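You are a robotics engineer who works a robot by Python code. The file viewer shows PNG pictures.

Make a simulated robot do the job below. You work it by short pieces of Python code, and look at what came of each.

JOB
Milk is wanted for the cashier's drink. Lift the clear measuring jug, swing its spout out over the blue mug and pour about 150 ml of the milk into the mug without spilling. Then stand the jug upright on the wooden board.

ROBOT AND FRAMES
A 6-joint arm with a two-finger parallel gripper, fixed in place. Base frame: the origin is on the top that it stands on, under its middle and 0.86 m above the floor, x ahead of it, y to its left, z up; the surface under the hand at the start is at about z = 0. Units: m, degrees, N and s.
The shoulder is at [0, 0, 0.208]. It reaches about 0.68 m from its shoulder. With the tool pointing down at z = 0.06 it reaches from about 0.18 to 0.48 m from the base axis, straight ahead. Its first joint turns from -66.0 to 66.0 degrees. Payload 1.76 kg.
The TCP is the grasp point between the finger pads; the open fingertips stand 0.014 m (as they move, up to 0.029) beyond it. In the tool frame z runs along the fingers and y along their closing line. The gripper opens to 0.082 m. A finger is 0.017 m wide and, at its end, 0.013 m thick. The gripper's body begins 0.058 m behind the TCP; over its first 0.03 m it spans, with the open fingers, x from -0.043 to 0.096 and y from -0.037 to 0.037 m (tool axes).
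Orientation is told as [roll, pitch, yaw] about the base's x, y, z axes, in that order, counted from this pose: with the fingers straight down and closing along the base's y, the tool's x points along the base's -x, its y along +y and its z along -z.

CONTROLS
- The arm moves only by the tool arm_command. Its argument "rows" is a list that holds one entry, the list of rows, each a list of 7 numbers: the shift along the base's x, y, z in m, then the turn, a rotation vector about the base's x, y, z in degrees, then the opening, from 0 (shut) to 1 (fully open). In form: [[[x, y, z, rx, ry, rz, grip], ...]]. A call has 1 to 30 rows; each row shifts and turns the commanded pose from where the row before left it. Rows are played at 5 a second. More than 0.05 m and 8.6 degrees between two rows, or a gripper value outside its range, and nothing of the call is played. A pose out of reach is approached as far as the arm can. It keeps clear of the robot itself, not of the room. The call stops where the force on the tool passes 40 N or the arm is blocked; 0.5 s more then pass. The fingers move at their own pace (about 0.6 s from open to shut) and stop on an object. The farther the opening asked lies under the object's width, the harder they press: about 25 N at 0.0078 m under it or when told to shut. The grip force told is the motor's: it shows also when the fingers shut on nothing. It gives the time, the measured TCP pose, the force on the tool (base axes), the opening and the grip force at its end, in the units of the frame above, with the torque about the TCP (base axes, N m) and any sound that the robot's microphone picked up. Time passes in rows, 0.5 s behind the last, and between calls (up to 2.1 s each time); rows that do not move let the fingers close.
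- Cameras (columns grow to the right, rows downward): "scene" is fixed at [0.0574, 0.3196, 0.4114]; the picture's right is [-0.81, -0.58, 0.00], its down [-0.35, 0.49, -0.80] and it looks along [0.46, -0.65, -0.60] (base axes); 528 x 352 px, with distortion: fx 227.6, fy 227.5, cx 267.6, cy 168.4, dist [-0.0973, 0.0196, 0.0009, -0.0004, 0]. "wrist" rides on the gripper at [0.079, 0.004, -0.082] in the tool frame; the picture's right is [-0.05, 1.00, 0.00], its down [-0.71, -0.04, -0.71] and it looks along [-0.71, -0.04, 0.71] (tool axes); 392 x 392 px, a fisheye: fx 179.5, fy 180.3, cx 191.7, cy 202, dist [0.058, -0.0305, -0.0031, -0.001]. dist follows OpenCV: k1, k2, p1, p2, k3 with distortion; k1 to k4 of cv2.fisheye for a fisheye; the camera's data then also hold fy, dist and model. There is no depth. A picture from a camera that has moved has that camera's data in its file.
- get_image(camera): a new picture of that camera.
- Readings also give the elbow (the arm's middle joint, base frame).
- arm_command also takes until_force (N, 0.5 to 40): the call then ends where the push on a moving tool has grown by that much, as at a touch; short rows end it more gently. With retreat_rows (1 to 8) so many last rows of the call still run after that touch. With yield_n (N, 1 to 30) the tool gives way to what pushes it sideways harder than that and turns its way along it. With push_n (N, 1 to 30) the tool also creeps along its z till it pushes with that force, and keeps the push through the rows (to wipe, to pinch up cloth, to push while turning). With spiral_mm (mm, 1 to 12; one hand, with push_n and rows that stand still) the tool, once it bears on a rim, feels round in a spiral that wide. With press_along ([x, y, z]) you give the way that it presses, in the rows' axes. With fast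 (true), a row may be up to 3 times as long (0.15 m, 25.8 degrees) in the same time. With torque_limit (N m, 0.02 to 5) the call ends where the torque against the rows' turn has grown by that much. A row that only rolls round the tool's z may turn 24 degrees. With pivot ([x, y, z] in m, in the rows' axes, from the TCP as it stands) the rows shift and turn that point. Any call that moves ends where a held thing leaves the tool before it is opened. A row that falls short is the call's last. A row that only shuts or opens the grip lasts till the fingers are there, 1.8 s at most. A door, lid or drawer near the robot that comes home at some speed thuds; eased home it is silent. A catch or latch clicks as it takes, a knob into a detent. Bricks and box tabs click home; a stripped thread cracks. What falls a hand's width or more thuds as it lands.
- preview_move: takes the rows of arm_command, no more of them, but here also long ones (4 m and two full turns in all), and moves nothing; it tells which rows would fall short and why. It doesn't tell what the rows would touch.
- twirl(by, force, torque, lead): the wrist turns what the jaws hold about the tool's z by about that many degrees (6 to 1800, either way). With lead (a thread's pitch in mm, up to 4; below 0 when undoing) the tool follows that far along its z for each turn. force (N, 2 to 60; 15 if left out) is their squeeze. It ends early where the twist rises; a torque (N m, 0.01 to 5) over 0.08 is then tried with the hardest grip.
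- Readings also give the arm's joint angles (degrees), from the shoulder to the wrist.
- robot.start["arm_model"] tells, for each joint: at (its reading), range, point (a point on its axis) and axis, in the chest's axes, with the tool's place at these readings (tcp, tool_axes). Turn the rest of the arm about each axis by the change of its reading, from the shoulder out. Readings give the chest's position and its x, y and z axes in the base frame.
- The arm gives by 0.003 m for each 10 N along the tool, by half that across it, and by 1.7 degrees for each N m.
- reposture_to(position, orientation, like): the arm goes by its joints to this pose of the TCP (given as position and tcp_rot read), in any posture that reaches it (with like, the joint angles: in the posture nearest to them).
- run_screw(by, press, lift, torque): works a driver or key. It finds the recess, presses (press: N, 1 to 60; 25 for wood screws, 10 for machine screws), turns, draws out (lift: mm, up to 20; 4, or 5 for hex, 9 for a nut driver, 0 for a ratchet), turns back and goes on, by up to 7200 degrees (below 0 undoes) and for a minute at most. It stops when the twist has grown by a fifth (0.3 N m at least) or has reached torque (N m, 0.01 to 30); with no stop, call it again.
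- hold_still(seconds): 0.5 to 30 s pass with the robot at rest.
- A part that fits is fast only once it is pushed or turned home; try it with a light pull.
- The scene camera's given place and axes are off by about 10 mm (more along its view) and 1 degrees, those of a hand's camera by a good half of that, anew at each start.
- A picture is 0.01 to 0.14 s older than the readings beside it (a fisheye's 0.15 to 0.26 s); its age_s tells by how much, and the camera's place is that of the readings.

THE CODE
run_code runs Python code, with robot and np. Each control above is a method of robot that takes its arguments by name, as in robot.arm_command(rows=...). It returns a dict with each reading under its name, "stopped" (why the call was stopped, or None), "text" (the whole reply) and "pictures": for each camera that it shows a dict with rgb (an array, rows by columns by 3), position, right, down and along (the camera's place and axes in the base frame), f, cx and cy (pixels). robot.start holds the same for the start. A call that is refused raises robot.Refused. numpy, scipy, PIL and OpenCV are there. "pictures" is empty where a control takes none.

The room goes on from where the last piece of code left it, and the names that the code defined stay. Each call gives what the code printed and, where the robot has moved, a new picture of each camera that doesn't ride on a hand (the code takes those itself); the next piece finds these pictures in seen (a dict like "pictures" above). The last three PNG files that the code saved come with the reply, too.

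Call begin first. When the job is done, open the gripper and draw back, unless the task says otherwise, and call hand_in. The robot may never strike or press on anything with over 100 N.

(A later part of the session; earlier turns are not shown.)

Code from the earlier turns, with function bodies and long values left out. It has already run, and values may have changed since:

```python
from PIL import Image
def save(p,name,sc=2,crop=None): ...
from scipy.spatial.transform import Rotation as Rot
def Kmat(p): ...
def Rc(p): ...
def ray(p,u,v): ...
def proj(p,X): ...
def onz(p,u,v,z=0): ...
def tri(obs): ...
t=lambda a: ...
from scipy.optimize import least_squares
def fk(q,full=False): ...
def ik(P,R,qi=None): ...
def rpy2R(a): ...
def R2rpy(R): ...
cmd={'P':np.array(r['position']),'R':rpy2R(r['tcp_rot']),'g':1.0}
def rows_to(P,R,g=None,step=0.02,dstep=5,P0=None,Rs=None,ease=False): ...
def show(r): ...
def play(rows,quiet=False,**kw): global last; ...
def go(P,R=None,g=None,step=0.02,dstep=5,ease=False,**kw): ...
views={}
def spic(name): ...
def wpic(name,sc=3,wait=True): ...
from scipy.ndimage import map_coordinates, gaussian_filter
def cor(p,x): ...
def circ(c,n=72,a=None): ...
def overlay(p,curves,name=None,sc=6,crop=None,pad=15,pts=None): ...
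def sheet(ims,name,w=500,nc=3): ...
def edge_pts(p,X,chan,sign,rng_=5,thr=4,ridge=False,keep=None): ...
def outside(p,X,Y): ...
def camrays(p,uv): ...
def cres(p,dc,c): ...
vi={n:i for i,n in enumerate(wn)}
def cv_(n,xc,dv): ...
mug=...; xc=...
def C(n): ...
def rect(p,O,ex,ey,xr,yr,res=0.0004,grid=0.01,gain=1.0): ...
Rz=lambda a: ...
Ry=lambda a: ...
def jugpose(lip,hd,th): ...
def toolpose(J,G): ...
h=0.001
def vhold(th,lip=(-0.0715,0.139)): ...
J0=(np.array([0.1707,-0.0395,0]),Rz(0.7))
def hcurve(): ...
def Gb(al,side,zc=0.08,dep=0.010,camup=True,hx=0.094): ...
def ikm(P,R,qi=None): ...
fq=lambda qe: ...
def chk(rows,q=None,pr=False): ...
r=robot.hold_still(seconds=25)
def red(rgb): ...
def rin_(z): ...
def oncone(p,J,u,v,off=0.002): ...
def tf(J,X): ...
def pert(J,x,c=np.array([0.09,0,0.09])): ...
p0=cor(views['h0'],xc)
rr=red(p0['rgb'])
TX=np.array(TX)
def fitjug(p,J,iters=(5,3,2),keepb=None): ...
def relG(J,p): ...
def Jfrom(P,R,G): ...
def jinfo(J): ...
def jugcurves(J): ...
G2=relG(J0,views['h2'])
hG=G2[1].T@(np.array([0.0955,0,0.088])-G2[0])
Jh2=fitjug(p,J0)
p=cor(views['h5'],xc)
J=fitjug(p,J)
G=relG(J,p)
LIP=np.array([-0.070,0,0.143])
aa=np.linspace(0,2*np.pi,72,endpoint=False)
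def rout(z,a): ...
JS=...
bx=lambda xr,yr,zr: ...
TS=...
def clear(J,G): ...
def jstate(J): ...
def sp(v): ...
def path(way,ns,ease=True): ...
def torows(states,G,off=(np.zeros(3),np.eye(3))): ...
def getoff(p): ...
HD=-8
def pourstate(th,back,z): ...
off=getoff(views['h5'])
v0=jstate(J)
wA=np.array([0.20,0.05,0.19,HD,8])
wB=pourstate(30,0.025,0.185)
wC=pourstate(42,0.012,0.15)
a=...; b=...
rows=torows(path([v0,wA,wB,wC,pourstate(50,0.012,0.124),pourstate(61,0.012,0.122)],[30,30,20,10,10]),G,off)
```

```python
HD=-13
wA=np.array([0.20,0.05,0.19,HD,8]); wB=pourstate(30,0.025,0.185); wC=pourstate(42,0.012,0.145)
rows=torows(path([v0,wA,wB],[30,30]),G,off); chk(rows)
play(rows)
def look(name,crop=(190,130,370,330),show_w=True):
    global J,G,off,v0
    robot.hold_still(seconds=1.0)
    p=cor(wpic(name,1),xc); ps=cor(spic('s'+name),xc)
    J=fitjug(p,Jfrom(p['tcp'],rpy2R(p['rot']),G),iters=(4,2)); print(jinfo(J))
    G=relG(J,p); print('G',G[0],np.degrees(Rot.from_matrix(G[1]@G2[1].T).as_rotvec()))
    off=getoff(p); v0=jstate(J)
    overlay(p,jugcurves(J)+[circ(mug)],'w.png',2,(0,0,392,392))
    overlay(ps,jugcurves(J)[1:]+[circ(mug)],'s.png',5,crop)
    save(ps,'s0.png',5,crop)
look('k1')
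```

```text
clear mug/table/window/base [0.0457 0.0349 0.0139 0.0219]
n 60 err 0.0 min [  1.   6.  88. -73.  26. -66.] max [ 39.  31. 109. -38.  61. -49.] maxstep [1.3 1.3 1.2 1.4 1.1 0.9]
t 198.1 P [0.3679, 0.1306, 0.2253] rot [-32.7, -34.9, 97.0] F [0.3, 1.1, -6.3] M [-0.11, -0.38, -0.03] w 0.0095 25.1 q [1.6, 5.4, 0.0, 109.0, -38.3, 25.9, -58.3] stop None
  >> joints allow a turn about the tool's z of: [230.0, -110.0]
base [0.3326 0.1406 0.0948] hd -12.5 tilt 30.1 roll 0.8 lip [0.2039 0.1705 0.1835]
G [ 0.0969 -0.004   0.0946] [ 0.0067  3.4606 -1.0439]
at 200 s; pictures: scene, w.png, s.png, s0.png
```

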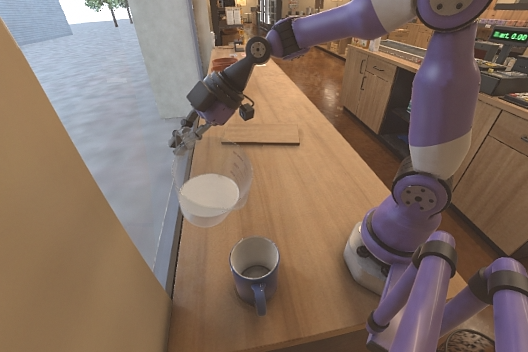

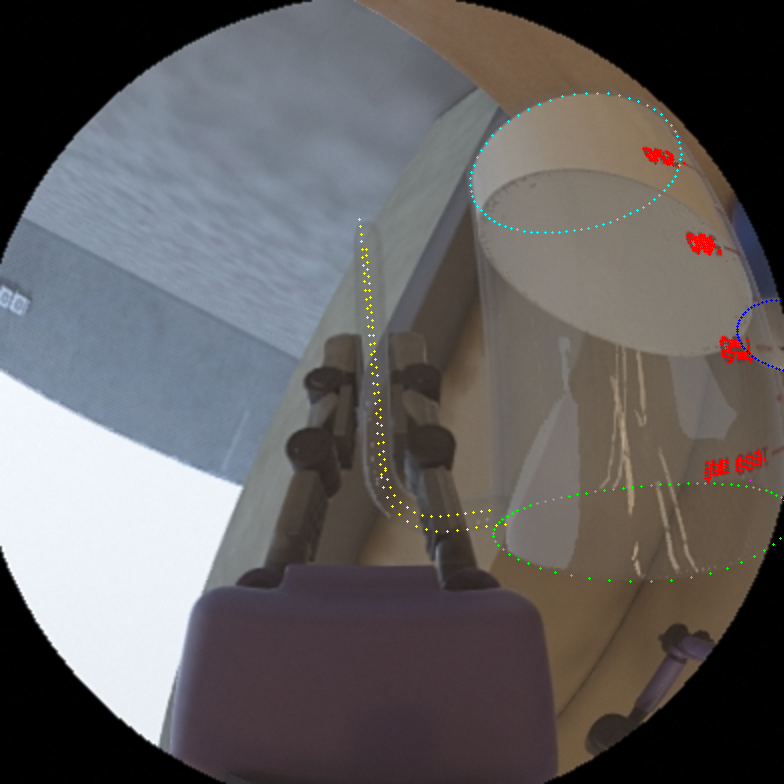

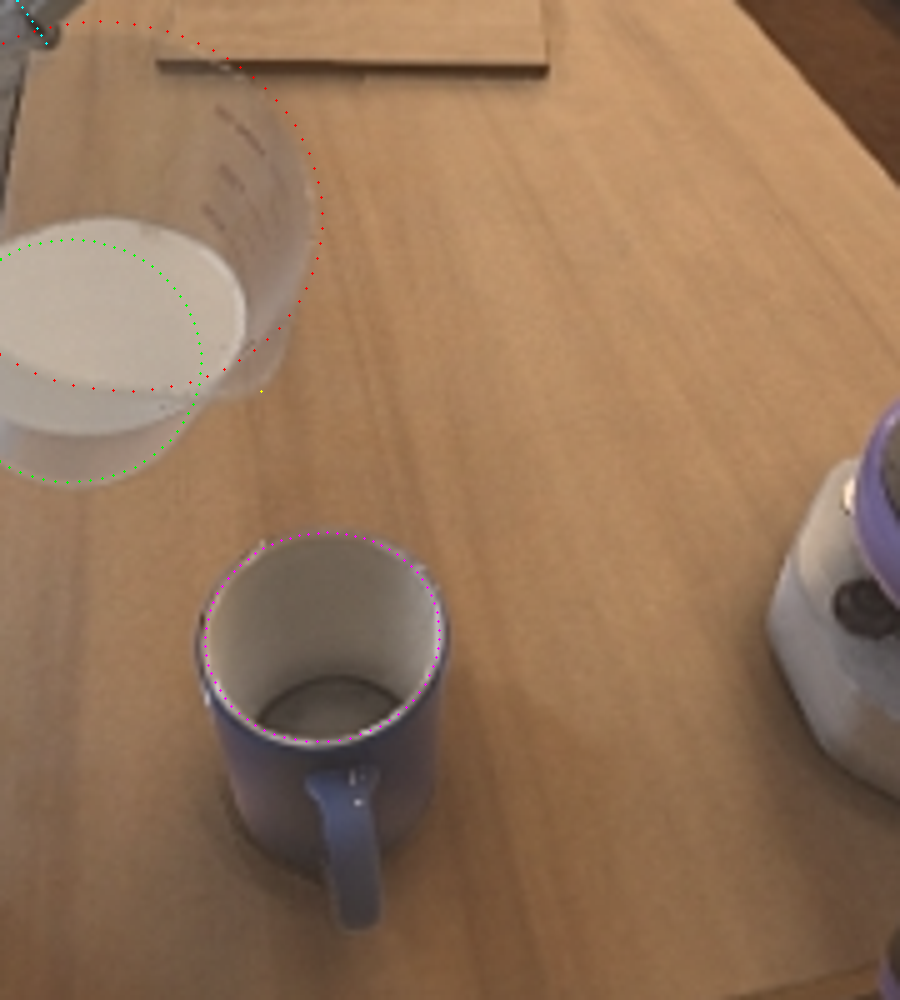

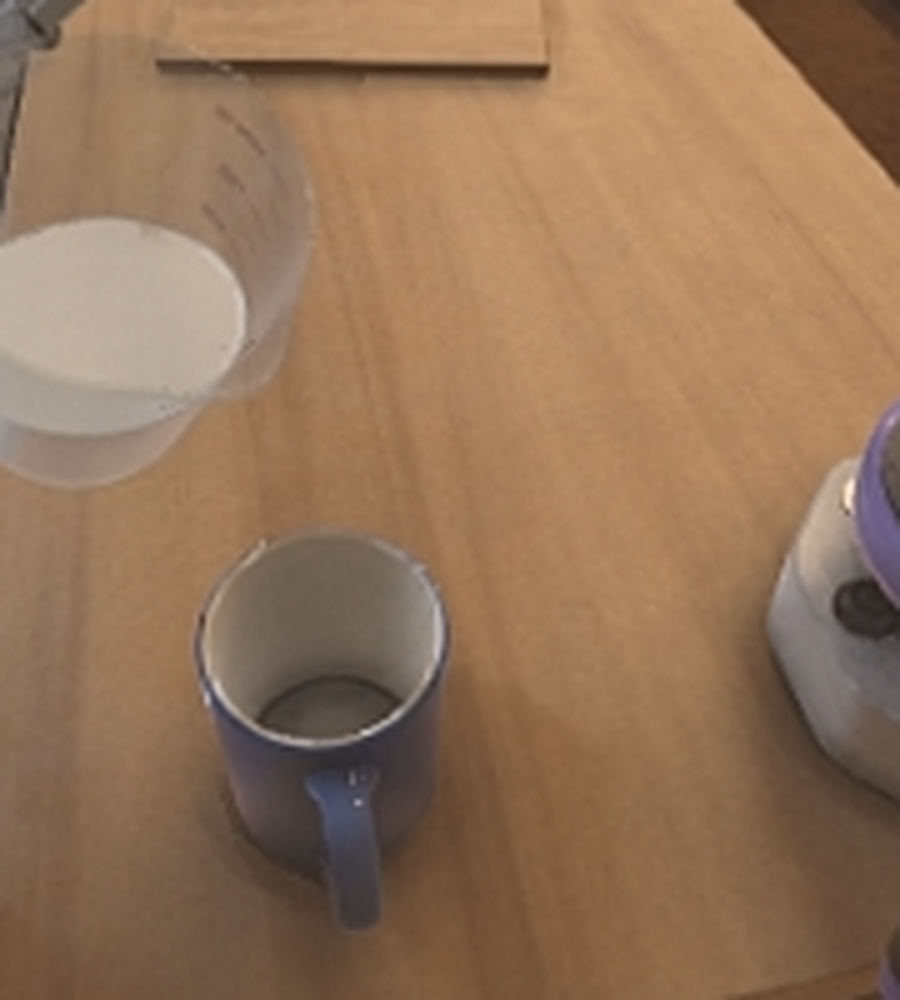

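```python
wC=pourstate(42,0.012,0.135)
rows=torows(path([v0,wC],[22]),G,off); chk(rows)
play(rows)
r=robot.hold_still(seconds=20); show(r); W0=r['mean force'][2]
look('k2',crop=(160,150,320,330))
```

```text
clear mug/table/window/base [0.0183 0.0405 0.0154 0.153 ]
n 22 err 0.0 min [ -2.  -3. 109. -39.   8. -70.] max [  2.   6. 127. -30.  25. -58.] maxstep [0.3 0.7 1.3 0.6 1.2 0.9]
t 204.6 P [0.3436, 0.1345, 0.2105] rot [-46.4, -31.0, 104.1] F [-0.5, 0.5, -6.0] M [-0.06, -0.22, 0.01] w 0.0095 24.8 q [-1.9, -3.6, 0.0, 127.3, -30.3, 8.1, -70.6] stop None
  >> joints allow a turn about the tool's z of: [240.0, -100.0]
t 224.6 P [0.3439, 0.1346, 0.2104] rot [-46.5, -31.0, 104.2] F [0.07, -0.01, -5.61] M [-0.06, -0.21, 0.01] w 0.0095 25.3 q [-2.0, -3.5, 0.0, 127.3, -30.3, 8.0, -70.6] stop None
base [0.3363 0.142  0.0763] hd -13.1 tilt 41.9 roll -0.3 lip [0.1925 0.175  0.1361]
G [ 0.0963 -0.0047  0.0938] [-0.0348  3.1814 -0.7364]
at 226 s; pictures: scene, w.png, s.png, s0.png
```

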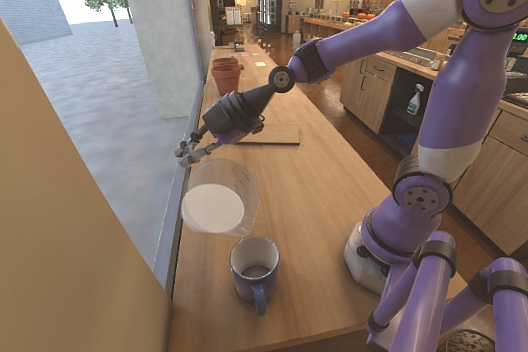

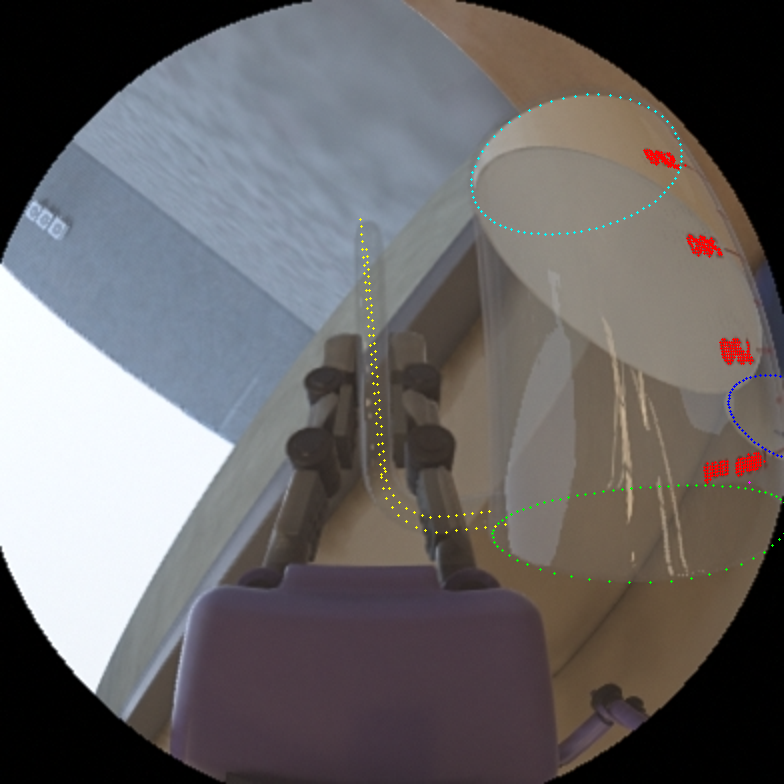

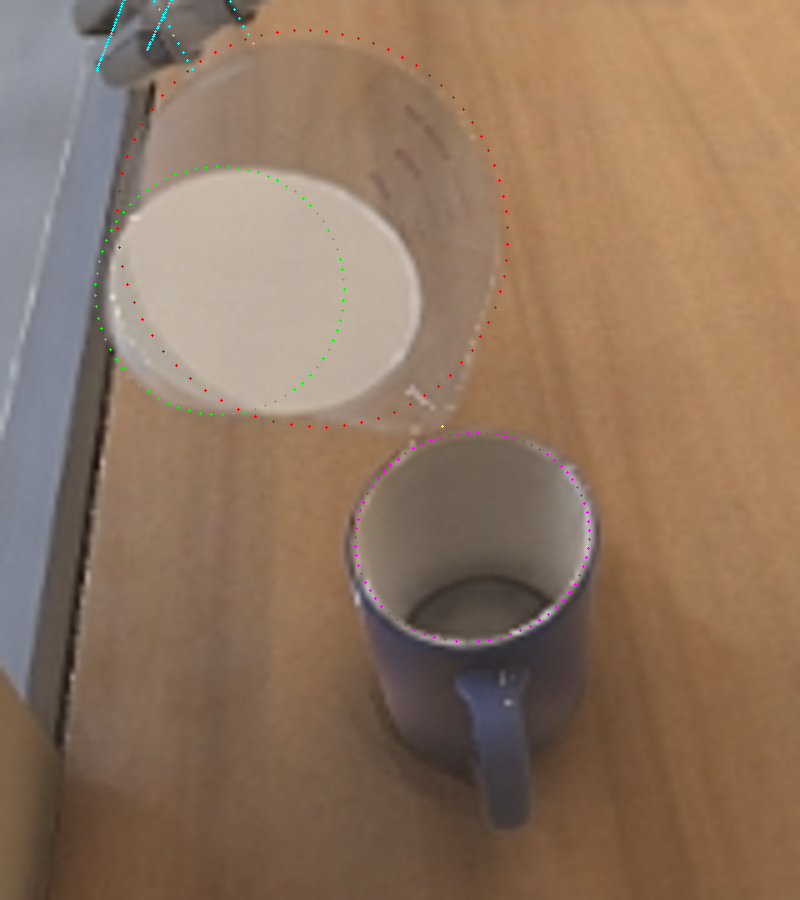

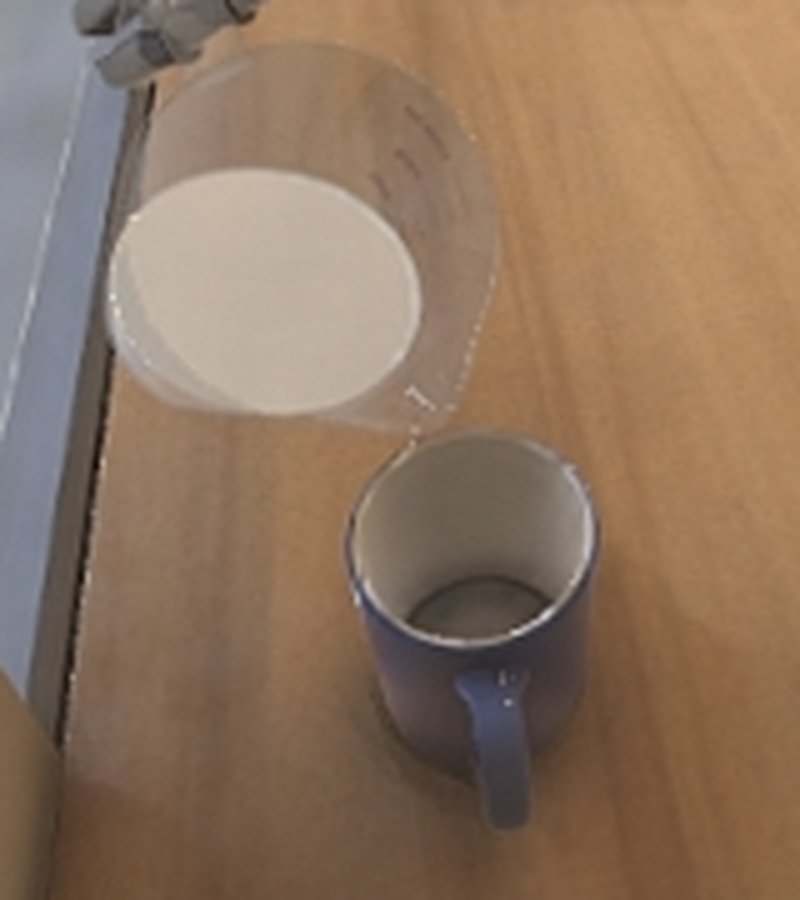

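```python
gx,gy,gz=np.meshgrid(np.arange(-0.075,0.06,h)+h/2,np.arange(-0.06,0.06,h)+h/2,np.arange(0.003,0.143,h)+h/2,indexing='ij')
ang=np.abs(np.arctan2(gy,-gx)); rin=rin_(gz)+0.013*np.clip((gz-0.108)/0.035,0,1)**1.3*np.clip(1-(ang/0.65)**2,0,1)**2
ins=np.hypot(gx,gy)<rin; VX,VZ=gx[ins],gz[ins]
print((VZ<0.0534).sum()*1e-3,[(th,round(vhold(th,(-0.069,0.143)))) for th in range(48,66)])
wD=pourstate(48,0.010,0.124)
rows=torows(path([v0,wD],[14]),G,off); chk(rows)
play(rows)
r=robot.hold_still(seconds=15); show(r); W0b=r['mean force'][2]
look('k3',crop=(160,150,320,330))
```

```text
405.096 [(48, 536), (49, 513), (50, 489), (51, 465), (52, 440), (53, 416), (54, 392), (55, 368), (56, 346), (57, 323), (58, 301), (59, 280), (60, 259), (61, 238), (62, 219), (63, 200), (64, 182), (65, 164)]
clear mug/table/window/base [0.0135 0.0412 0.0186 0.1391]
n 14 err 0.0 min [ -5.  -7. 127. -29.   2. -74.] max [ -3.  -3. 133. -26.   8. -70.] maxstep [0.3 0.5 0.7 0.4 0.7 0.4]
t 229.2 P [0.3342, 0.137, 0.2156] rot [-51.9, -28.0, 106.5] F [0.1, -0.4, -5.7] M [-0.04, -0.17, -0.01] w 0.0095 24.5 q [-4.9, -8.3, 0.0, 133.0, -26.2, 2.4, -73.6] stop None
  >> joints allow a turn about the tool's z of: [240.0, -90.0]
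t 244.4 P [0.3342, 0.1371, 0.2155] rot [-51.9, -28.0, 106.5] F [0.06, 0.02, -5.57] M [-0.12, -0.15, -0.01] w 0.0095 24.9 q [-4.9, -8.3, 0.0, 133.0, -26.3, 2.4, -73.6] stop None
base [0.3382 0.1419 0.0801] hd -13.6 tilt 46.9 roll -0.7 lip [0.19   0.1768 0.1267]
G [ 0.097  -0.0031  0.0946] [-0.6825  2.6323  0.1677]
at 246 s; pictures: scene, w.png, s.png, s0.png
```

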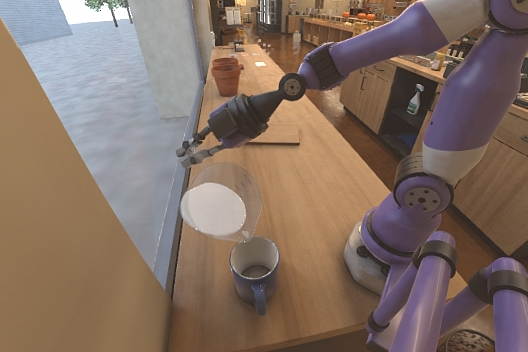

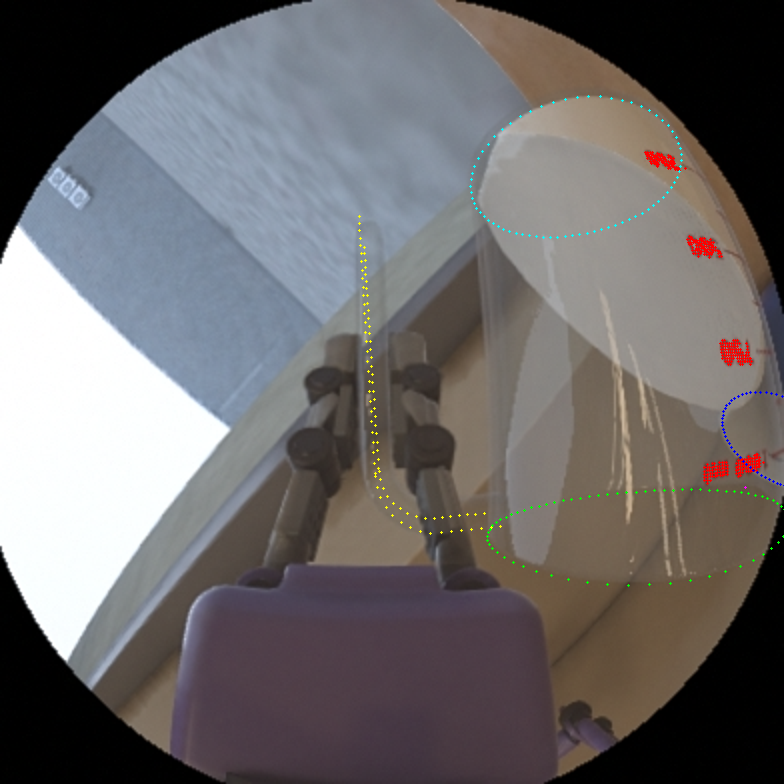

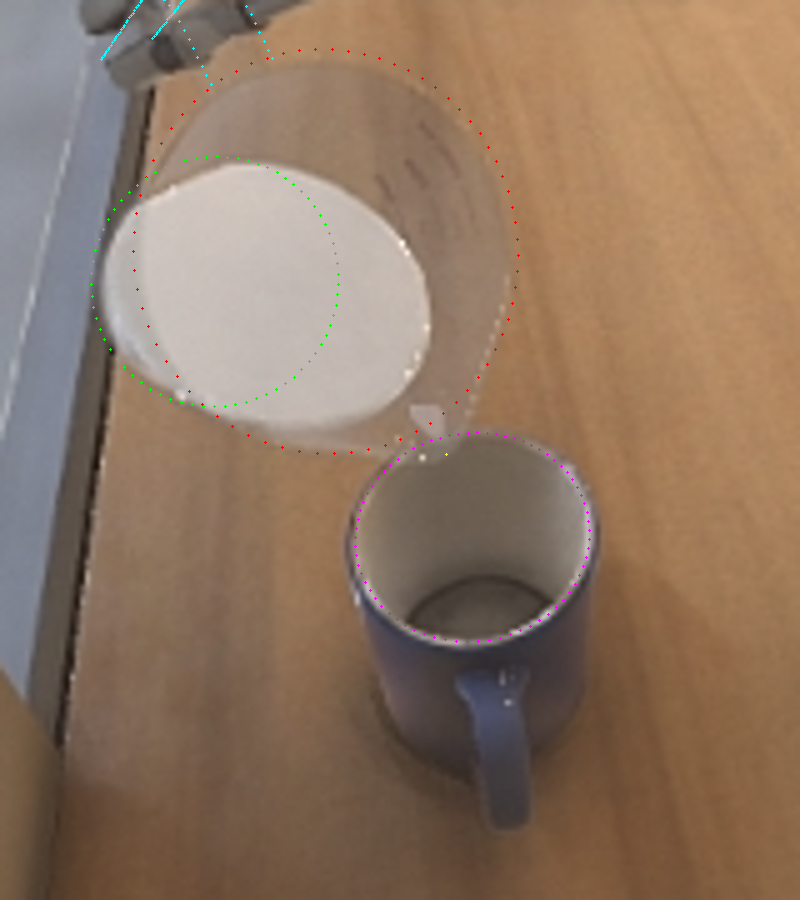

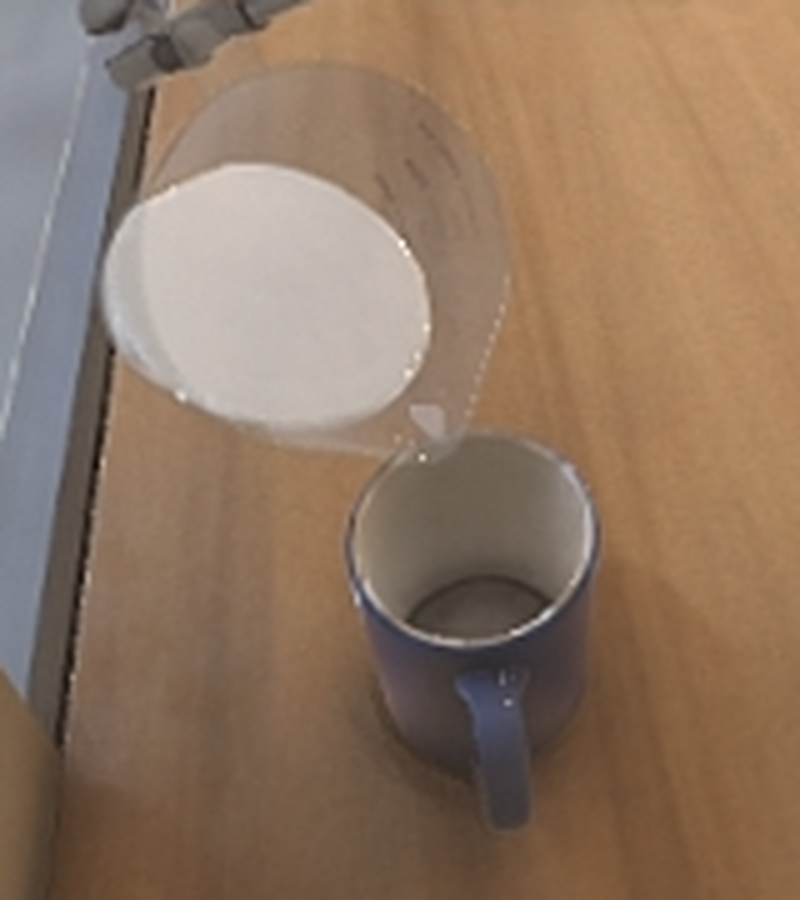

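```python
G=(np.array([0.0966,-0.004,0.0942]),Rot.from_rotvec(np.radians([-0.2,3.0,-0.5])).as_matrix()@G2[1])
p=views['k3']; J=Jfrom(p['tcp'],rpy2R(p['rot']),G); v0=jstate(J); print(jinfo(J))
def nowinfo(r): print(r['clock'],jinfo(Jfrom(np.array(r['position']),rpy2R(r['tcp_rot']),G)),r['contact_force'])
wE=pourstate(57,0.011,0.120); wF=pourstate(49,0.010,0.124)
rows=torows(path([v0,wE],[15]),G,off); chk(rows)
r=play(rows,quiet=True); nowinfo(r)
ims=[r['pictures']['scene']] if 'scene' in r['pictures'] else []
for i in range(3): ims.append(spic('t%d'%i))
rows=torows(path([wE,wF],[8]),G,off)
r=play(rows,quiet=True); nowinfo(r)
ims.append(spic('t4'))
r=robot.hold_still(seconds=12); show(r); print('poured ml',(r['mean force'][2]+5.59)/9.81/1.03*1000)
ims.append(spic('t5'))
sheet([Image.fromarray(i['rgb']).crop((175,180,305,330)) for i in ims],'seq.png',530,3)
```

```text
base [0.3388 0.1407 0.0806] hd -13.5 tilt 47.2 roll -0.2 lip [0.1904 0.176  0.1263]
clear mug/table/window/base [0.0144 0.0423 0.0167 0.1218]
n 15 err 0.0 min [-10. -15. 133. -26.  -6. -78.] max [ -5.  -7. 140. -21.   2. -74.] maxstep [0.4 0.8 0.7 0.5 0.8 0.4]
249.1 base [0.3471 0.1389 0.1002] hd -12.6 tilt 57.1 roll 0.1 lip [0.1928 0.1735 0.1191] [-0.8, -0.7, -5.6]
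clear mug/table/window/base [0.0142 0.0434 0.0167 0.1224]
252.0 base [0.342  0.1402 0.0832] hd -12.6 tilt 49.5 roll -0.2 lip [0.1914 0.1736 0.1229] [0.5, -0.5, -6.1]
t 264.3 P [0.3328, 0.1377, 0.2181] rot [-53.7, -26.9, 108.3] F [-0.01, 0.0, -5.41] M [-0.08, -0.16, -0.01] w 0.0095 24.4 q [-4.8, -9.0, 0.0, 133.9, -26.6, 1.2, -75.4] stop None
poured ml 17.814197915738816
at 264 s; pictures: scene, seq.png
```

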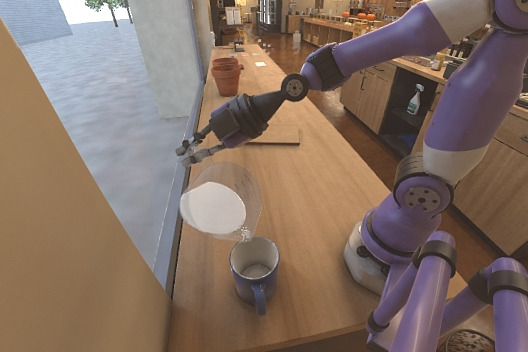

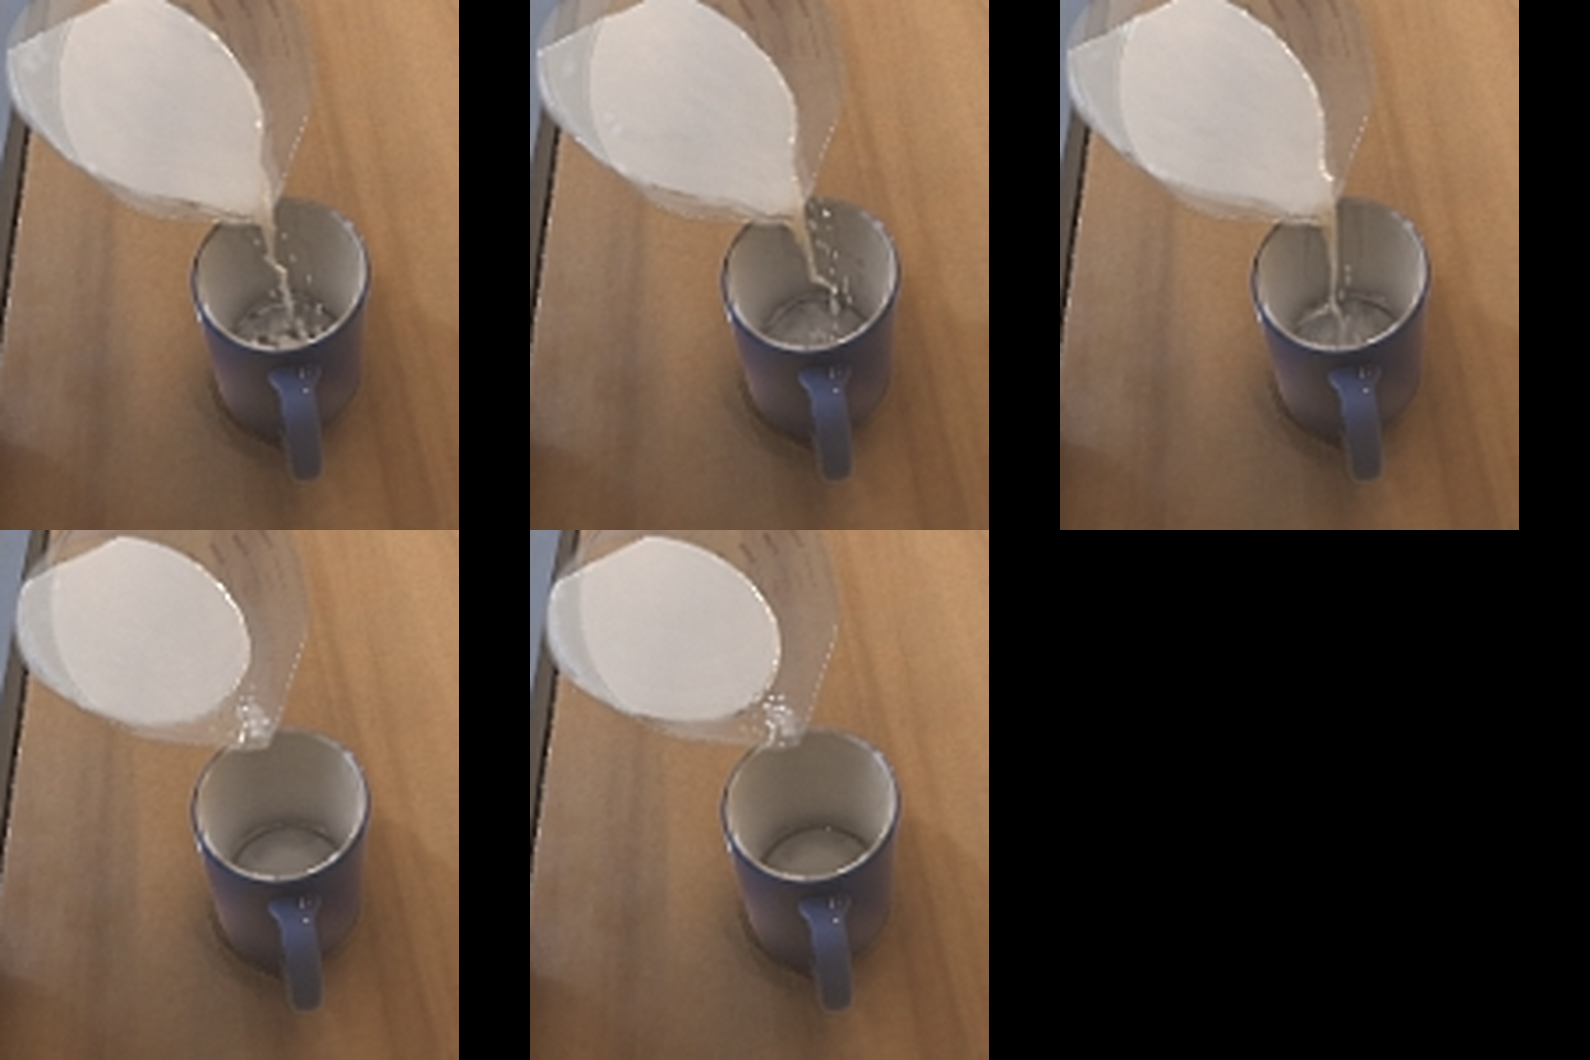

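```python
def pour(th,hold,n=12,thb=52,z=0.117,pics=5):
    global wF
    wE=pourstate(th,0.011,z); wN=pourstate(thb,0.010,0.122)
    rows=torows(path([wF,wE],[n]),G,off)
    if chk(rows)>1e-3: return
    rb=None
    r=play(rows,quiet=True); nowinfo(r); t0=r['clock']; ims=[]
    rb=torows(path([wE,wN],[8]),G,off)
    while True:
        ims.append(spic('t%d'%len(ims)))
        if hold<=0: break
        r=robot.hold_still(seconds=0.5)
        if r['clock']-t0>=hold: break
    print('held',r['clock']-t0)
    r=play(rb,quiet=True); nowinfo(r); wF=wN
    r=robot.hold_still(seconds=20); show(r); print('poured ml',(r['mean force'][2]+5.59)/9.81/1.03*1000)
    ims=[ims[int(i)] for i in np.linspace(0,len(ims)-1,min(5,len(ims)))]+[spic('tl')]
    sheet([Image.fromarray(i['rgb']).crop((175,180,305,330)) for i in ims],'seq.png',530,3)
pour(61,3.0)
```

```text
clear mug/table/window/base [0.0142 0.0437 0.0167 0.1136]
n 12 err 0.0 min [-12. -18. 134. -25.  -9. -79.] max [ -6.  -8. 143. -18.   0. -75.] maxstep [0.9 1.3 1.2 1.  1.3 0.5]
267.1 base [0.3482 0.1394 0.1102] hd -12.8 tilt 61.5 roll -0.1 lip [0.193  0.1746 0.1169] [-0.1, -0.8, -5.2]
clear mug/table/window/base [0.0146 0.0478 0.0167 0.1143]
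held 3.599999999999966
272.7 base [0.3445 0.1412 0.0896] hd -12.7 tilt 52.5 roll -0.2 lip [0.1922 0.1754 0.1212] [0.5, -0.5, -4.4]
t 292.9 P [0.3279, 0.14, 0.2234] rot [-57.0, -25.4, 109.5] F [-0.05, 0.01, -4.44] M [-0.04, -0.15, -0.01] w 0.0095 24.3 q [-6.2, -11.7, 0.0, 136.7, -24.9, -2.0, -76.7] stop None
poured ml 113.81293112833143
at 293 s; pictures: scene, seq.png
```

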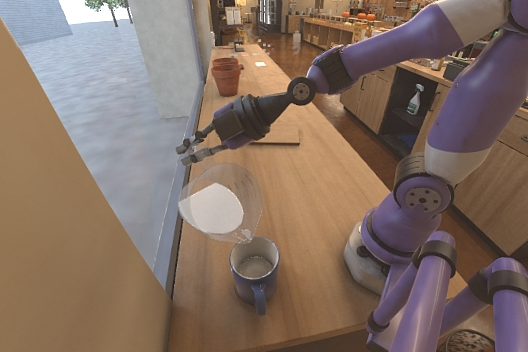

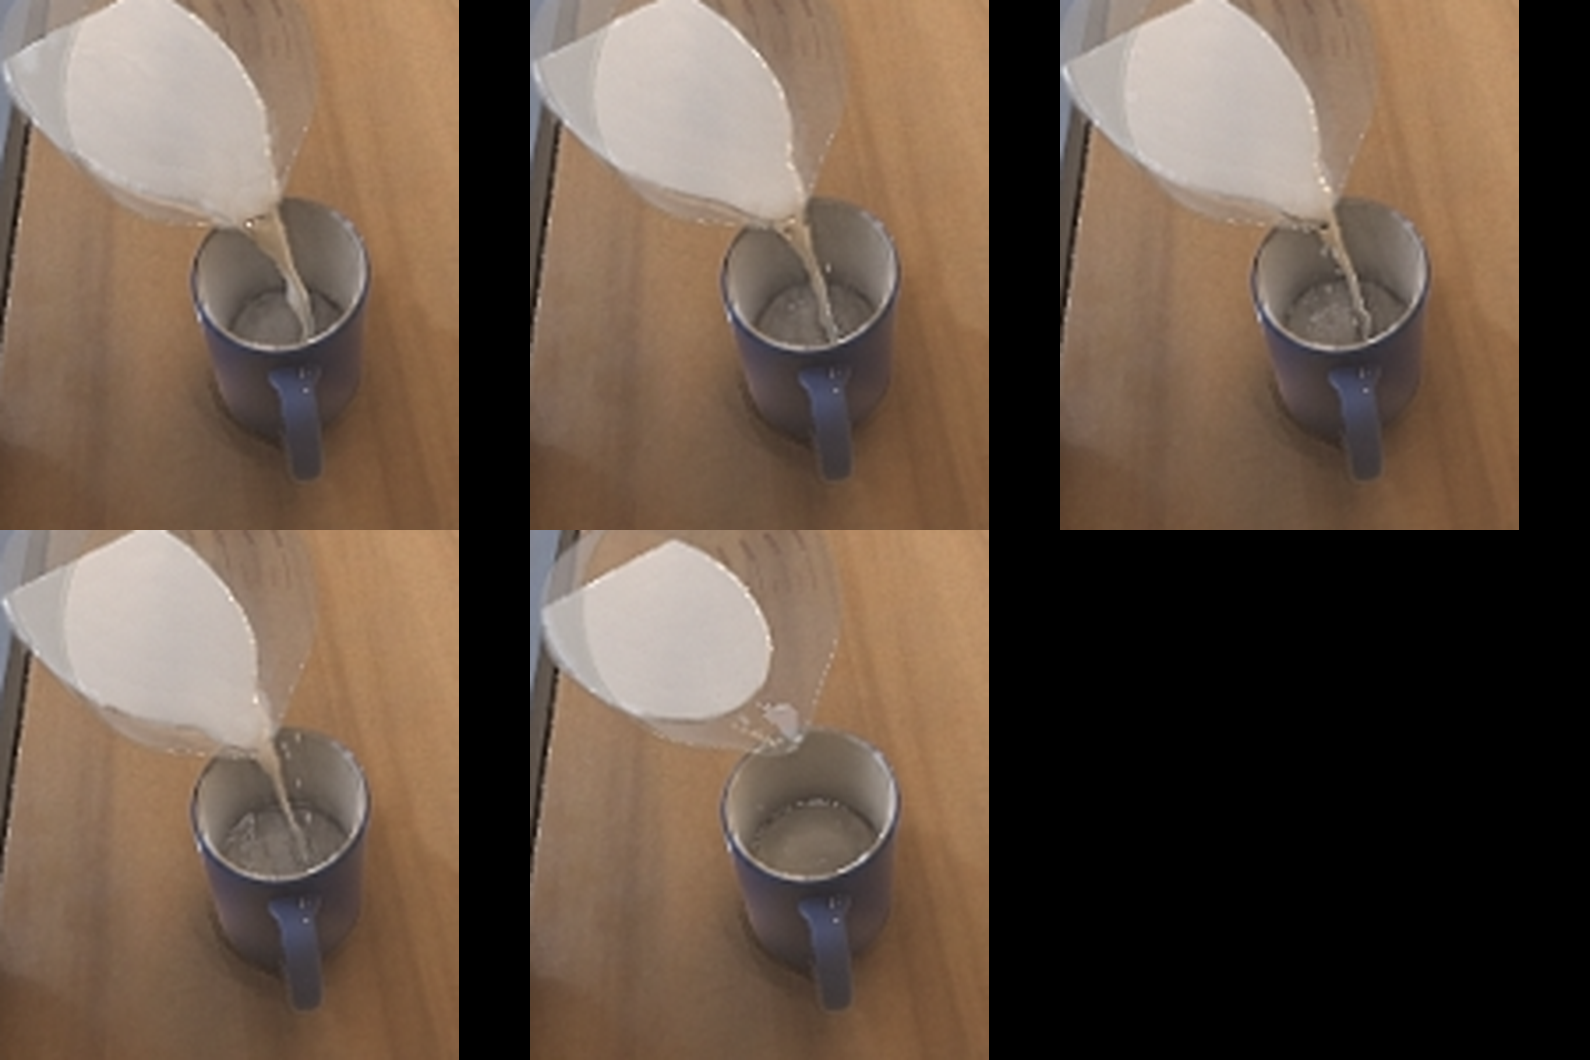

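```python
def muglevel(p,r_=0.0345,zs=np.arange(0.0,0.07,0.0005)):
    g=gaussian_filter(p['rgb'].astype(float).mean(2),0.5); d=mug[:2]-p['position'][:2]; a0=np.arctan2(d[1],d[0])
    prof=[]
    for z in zs:
        uv=proj(p,circ([mug[0],mug[1],z,r_],a=a0+np.linspace(-0.7,0.7,40))); prof.append(np.median(map_coordinates(g,[uv[:,1],uv[:,0]],order=1)))
    prof=np.array(prof); dd=gaussian_filter(prof,8)-prof
    return zs[dd.argmax()],prof
for n in ['sk3','t5','tl']:
    z,pr=muglevel(cor(views[n],xc)); print(n,z,pr[::4].round(0))
for n in ['b6','pads']:
    z,pr=muglevel(C(n) if n in vi else cor(views[n],xc)); print(n,z,pr[::4].round(0))
ths=np.arange(44,70); VH=np.array([vhold(x,(-0.069,0.143)) for x in ths])
def sim(V,seq,k,dth,n=2.0):
    th0,th1,n1,hold,th2=seq; T1=n1*0.2; dt=0.02; tt=0;V0=V
    while tt<T1+hold+1.6+1:
        if tt<T1: th=th0+(th1-th0)*(1-np.cos(np.pi*tt/T1))/2
        elif tt<T1+hold: th=th1
        elif tt<T1+hold+1.6: th=th1+(th2-th1)*(1-np.cos(np.pi*(tt-T1-hold)/1.6))/2
        else: th=th2
        ex=max(V-np.interp(th+dth,ths,VH),0); V-=k*(ex/60)**n*dt; tt+=dt
    return V0-V
for n in (1.5,2,2.5):
  for p1 in (14,18,22):
    o=least_squares(lambda x:[sim(405,(47.2,57.1,15,1.3,49.5),x[0],x[1],n)-p1,sim(405-p1,(49.5,61.5,12,4.2,52.5),x[0],x[1],n)-(114-p1)],[10,0],diff_step=1e-3,x_scale=[10,1])
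    print(n,p1,o.x,[(th,hd_,round(sim(291,(52.5,th,12,hd_,54),*o.x,n))) for th in (62.5,63) for hd_ in (0.9,1.7,2.4,3.1)])
```

```text
sk3 0.0005 [56. 57. 60. 67. 72. 75. 78. 80. 82. 84. 87. 89. 90. 92. 93. 93. 94. 94.
 95. 95. 96. 96. 96. 96. 96. 96. 96. 96. 96. 96. 96. 96. 96. 96. 96.]
t5 0.007 [81. 79. 76. 71. 69. 69. 72. 75. 76. 79. 81. 84. 86. 89. 91. 92. 93. 94.
 94. 95. 96. 96. 97. 98. 97. 97. 98. 98. 98. 97. 97. 97. 97. 97. 98.]
tl 0.0395 [107. 105. 103. 100.  97.  96.  95.  93.  91.  90.  88.  87.  86.  84.
  83.  82.  81.  79.  76.  73.  72.  73.  76.  78.  81.  83.  85.  87.
  88.  89.  90.  91.  92.  93.  94.]
b6 0.0 [ 58.  59.  61.  66.  71.  73.  75.  76.  78.  79.  81.  82.  84.  86.
  88.  90.  93.  94.  96.  97.  99. 100. 101. 103. 104. 106. 107. 109.
 110. 112. 114. 115. 118. 120. 122.]
pads 0.0035 [ 56.  55.  55.  59.  62.  65.  69.  71.  75.  77.  80.  82.  84.  86.
  88.  89.  91.  93.  95.  96.  97.  99. 100. 102. 104. 105. 107. 108.
 110. 112. 113. 115. 117. 119. 122.]
1.5 14 [31.6447 -2.3533] [(62.5, 0.9, 15), (62.5, 1.7, 19), (62.5, 2.4, 22), (62.5, 3.1, 24), (63, 0.9, 21), (63, 1.7, 26), (63, 2.4, 30), (63, 3.1, 32)]
1.5 18 [16.469 -1.565] [(62.5, 0.9, 16), (62.5, 1.7, 21), (62.5, 2.4, 25), (62.5, 3.1, 28), (63, 0.9, 21), (63, 1.7, 27), (63, 2.4, 31), (63, 3.1, 35)]
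1.5 22 [10.2909 -0.6517] [(62.5, 0.9, 18), (62.5, 1.7, 24), (62.5, 2.4, 28), (62.5, 3.1, 32), (63, 0.9, 22), (63, 1.7, 29), (63, 2.4, 34), (63, 3.1, 38)]
2 14 [27.5861 -2.0141] [(62.5, 0.9, 14), (62.5, 1.7, 18), (62.5, 2.4, 21), (62.5, 3.1, 23), (63, 0.9, 20), (63, 1.7, 25), (63, 2.4, 29), (63, 3.1, 31)]
2 18 [11.8482 -1.0484] [(62.5, 0.9, 15), (62.5, 1.7, 20), (62.5, 2.4, 24), (62.5, 3.1, 27), (63, 0.9, 20), (63, 1.7, 26), (63, 2.4, 30), (63, 3.1, 34)]
2 22 [6.5474 0.0163] [(62.5, 0.9, 17), (62.5, 1.7, 23), (62.5, 2.4, 27), (62.5, 3.1, 30), (63, 0.9, 21), (63, 1.7, 28), (63, 2.4, 32), (63, 3.1, 36)]
2.5 14 [22.1326 -1.6891] [(62.5, 0.9, 13), (62.5, 1.7, 17), (62.5, 2.4, 20), (62.5, 3.1, 22), (63, 0.9, 19), (63, 1.7, 25), (63, 2.4, 28), (63, 3.1, 30)]
2.5 18 [ 8.0134 -0.5847] [(62.5, 0.9, 15), (62.5, 1.7, 19), (62.5, 2.4, 23), (62.5, 3.1, 26), (63, 0.9, 19), (63, 1.7, 25), (63, 2.4, 29), (63, 3.1, 33)]
2.5 22 [3.9398 0.6054] [(62.5, 0.9, 17), (62.5, 1.7, 22), (62.5, 2.4, 26), (62.5, 3.1, 29), (63, 0.9, 20), (63, 1.7, 26), (63, 2.4, 31), (63, 3.1, 35)]
at 293 s; pictures: none, as the robot has not moved
```

```python
pour(62.6,1.9,thb=54,z=0.116)
print(muglevel(cor(views['tl'],xc))[0])
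```

```text
clear mug/table/window/base [0.0147 0.0481 0.0168 0.1104]
n 12 err 0.0 min [-14. -19. 136. -24. -11. -79.] max [ -7. -11. 144. -16.  -2. -76.] maxstep [0.9 1.1 1.  1.  1.1 0.4]
295.5 base [0.3472 0.1391 0.1124] hd -12.9 tilt 62.7 roll -0.0 lip [0.1921 0.1747 0.1157] [0.1, 0.3, -5.0]
clear mug/table/window/base [0.0155 0.0521 0.0168 0.111 ]
held 2.6999999999999886
300.1 base [0.3453 0.1396 0.0941] hd -12.7 tilt 54.5 roll -0.0 lip [0.1921 0.1742 0.12  ] [0.0, 0.1, -4.7]
t 320.2 P [0.3244, 0.1402, 0.2275] rot [-58.9, -24.0, 110.2] F [0.02, 0.02, -4.16] M [0.01, -0.1, -0.05] w 0.0095 24.4 q [-7.5, -13.6, 0.0, 138.0, -23.2, -3.1, -77.2] stop None
poured ml 141.52390566392523
0.0445
at 320 s; pictures: scene, seq.png
```

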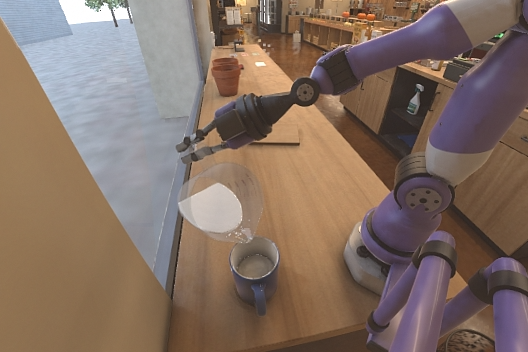

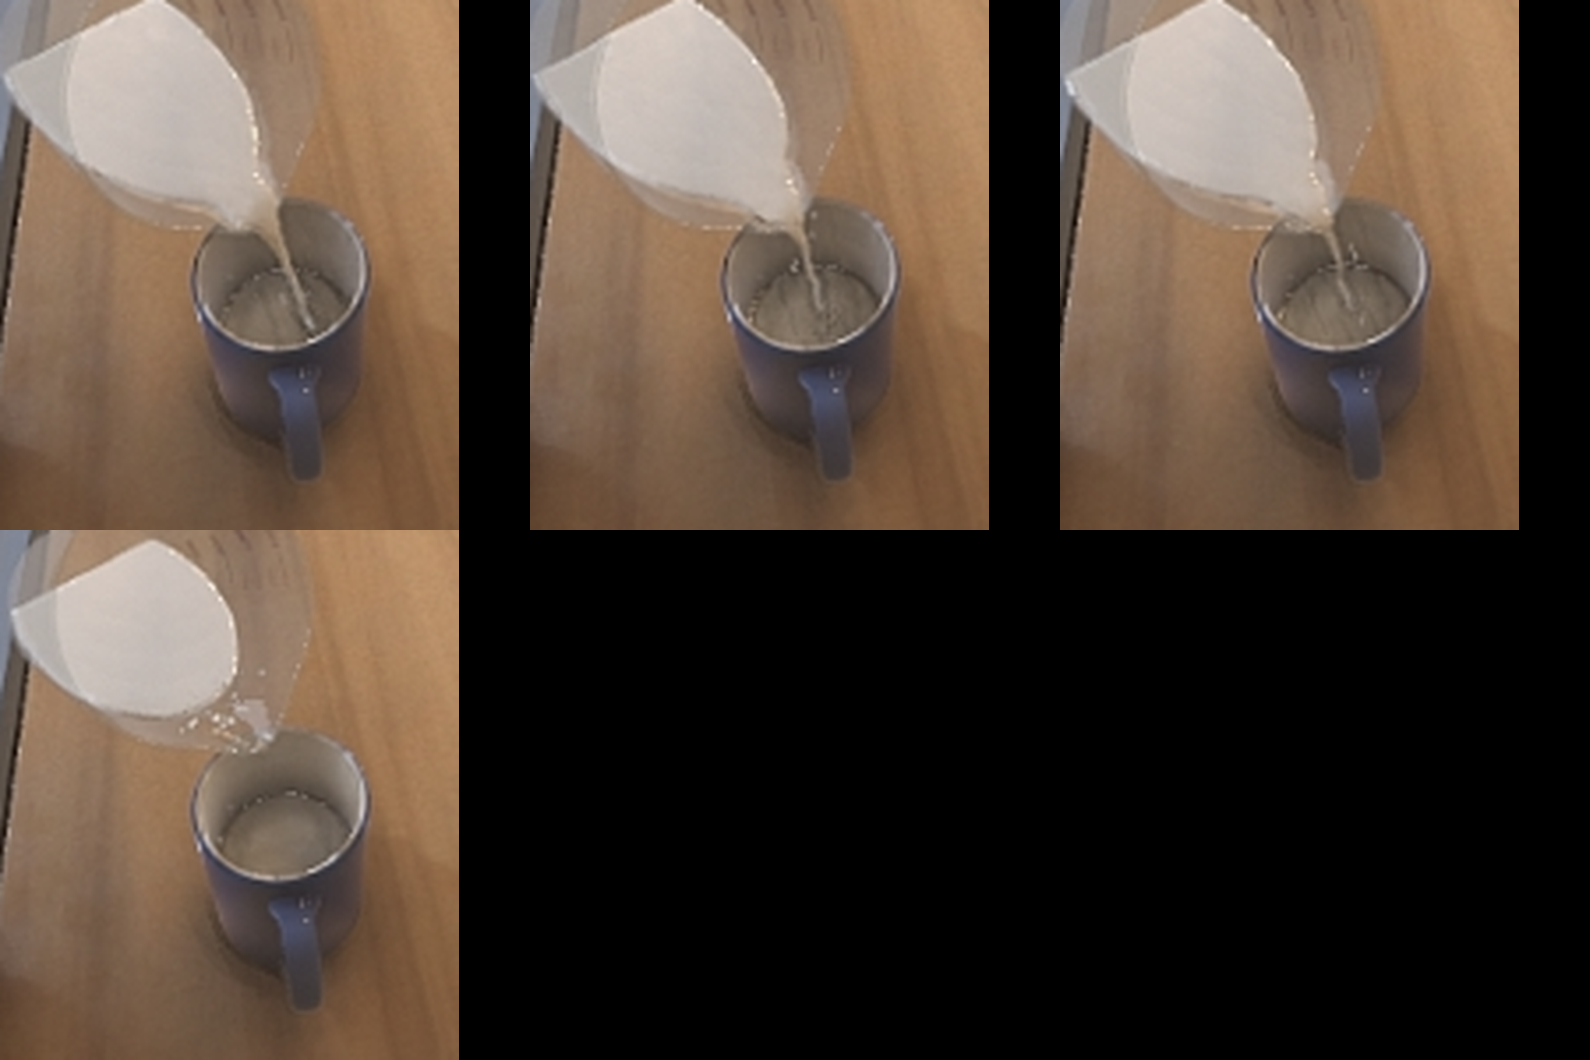

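```python
r=robot.hold_still(seconds=25); print(r['mean force'])
wB=pourstate(30,0.025,0.18); wA0=np.array([0.20,0.06,0.19,HD,0])
rows=torows(path([wF,pourstate(42,0.012,0.145),wB,wA0],[14,14,32]),G,off); chk(rows)
play(rows)
r=robot.hold_still(seconds=25); show(r)
look('k4',crop=(170,130,350,330))
def juglevel(p,J,lev):
    for rg in (6,3,2):
        c=tf(J,[0,0,lev])[0]; X=circ([*c,rin_(lev)]); kp=outside(p,X,tf(J,circ([0,0,0.003,0.0499])))
        e=edge_pts(p,X,lambda a:a.mean(2),-1,rg,4,keep=kp); dc=camrays(p,e)
        o=least_squares(lambda x:cres(p,dc,[*tf(J,[0,0,x[0]])[0],rin_(x[0])]),[lev],loss='cauchy',f_scale=0.5,x_scale=1e-3); lev=o.x[0]
    return lev,len(e),np.median(abs(o.fun))
vol=lambda z:np.interp(z,np.arange(0.003,0.1,0.001),[(VZ<q).sum()*1e-3 for q in np.arange(0.003,0.1,0.001)])
p5=cor(views['h5'],xc); J5=fitjug(p5,Jfrom(p5['tcp'],rpy2R(p5['rot']),G),iters=(3,2))
l0=juglevel(p5,J5,0.053); l1=juglevel(cor(views['k4'],xc),J,0.036); print(l0,l1,vol(l0[0]),vol(l1[0]),vol(l0[0])-vol(l1[0]))
save(views['k4'],'wz.png',7,(225,30,385,190))
```

```text
[0.04, -0.01, -4.16]
clear mug/table/window/base [0.0161 0.047  0.0148 0.12  ]
n 60 err 0.0 min [ -8. -12.  85. -67.  -3. -77.] max [ 24.  36. 137. -23.  48. -44.] maxstep [1.2 1.5 1.8 1.3 1.6 1.2]
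t 357.8 P [0.3622, 0.0186, 0.1402] rot [3.5, -40.1, 74.6] F [-0.2, 0.3, -4.1] M [-0.1, -0.39, -0.02] w 0.0095 24.5 q [24.9, 35.7, 0.0, 85.7, -67.7, 47.5, -44.1] stop None
  >> joints allow a turn about the tool's z of: [210.0, -120.0]
t 382.8 P [0.3622, 0.0187, 0.1403] rot [3.5, -40.1, 74.6] F [-0.03, 0.04, -4.16] M [-0.11, -0.37, 0.04] w 0.0095 24.4 q [24.9, 35.7, 0.0, 85.7, -67.7, 47.5, -44.1] stop None
base [0.2693 0.0429 0.0449] hd -12.7 tilt 0.7 roll -0.1 lip [0.1992 0.0583 0.187 ]
G [ 0.0971 -0.003   0.0943] [-0.0737  3.1475 -0.4663]
(np.float64(0.05276400959726081), 46, np.float64(0.16937490705161562)) (np.float64(0.03504049909208251), 42, np.float64(0.22567541113767373)) 403.09385742316067 255.28841654781323 147.80544087534744
at 384 s; pictures: scene, s.png, s0.png, wz.png
```

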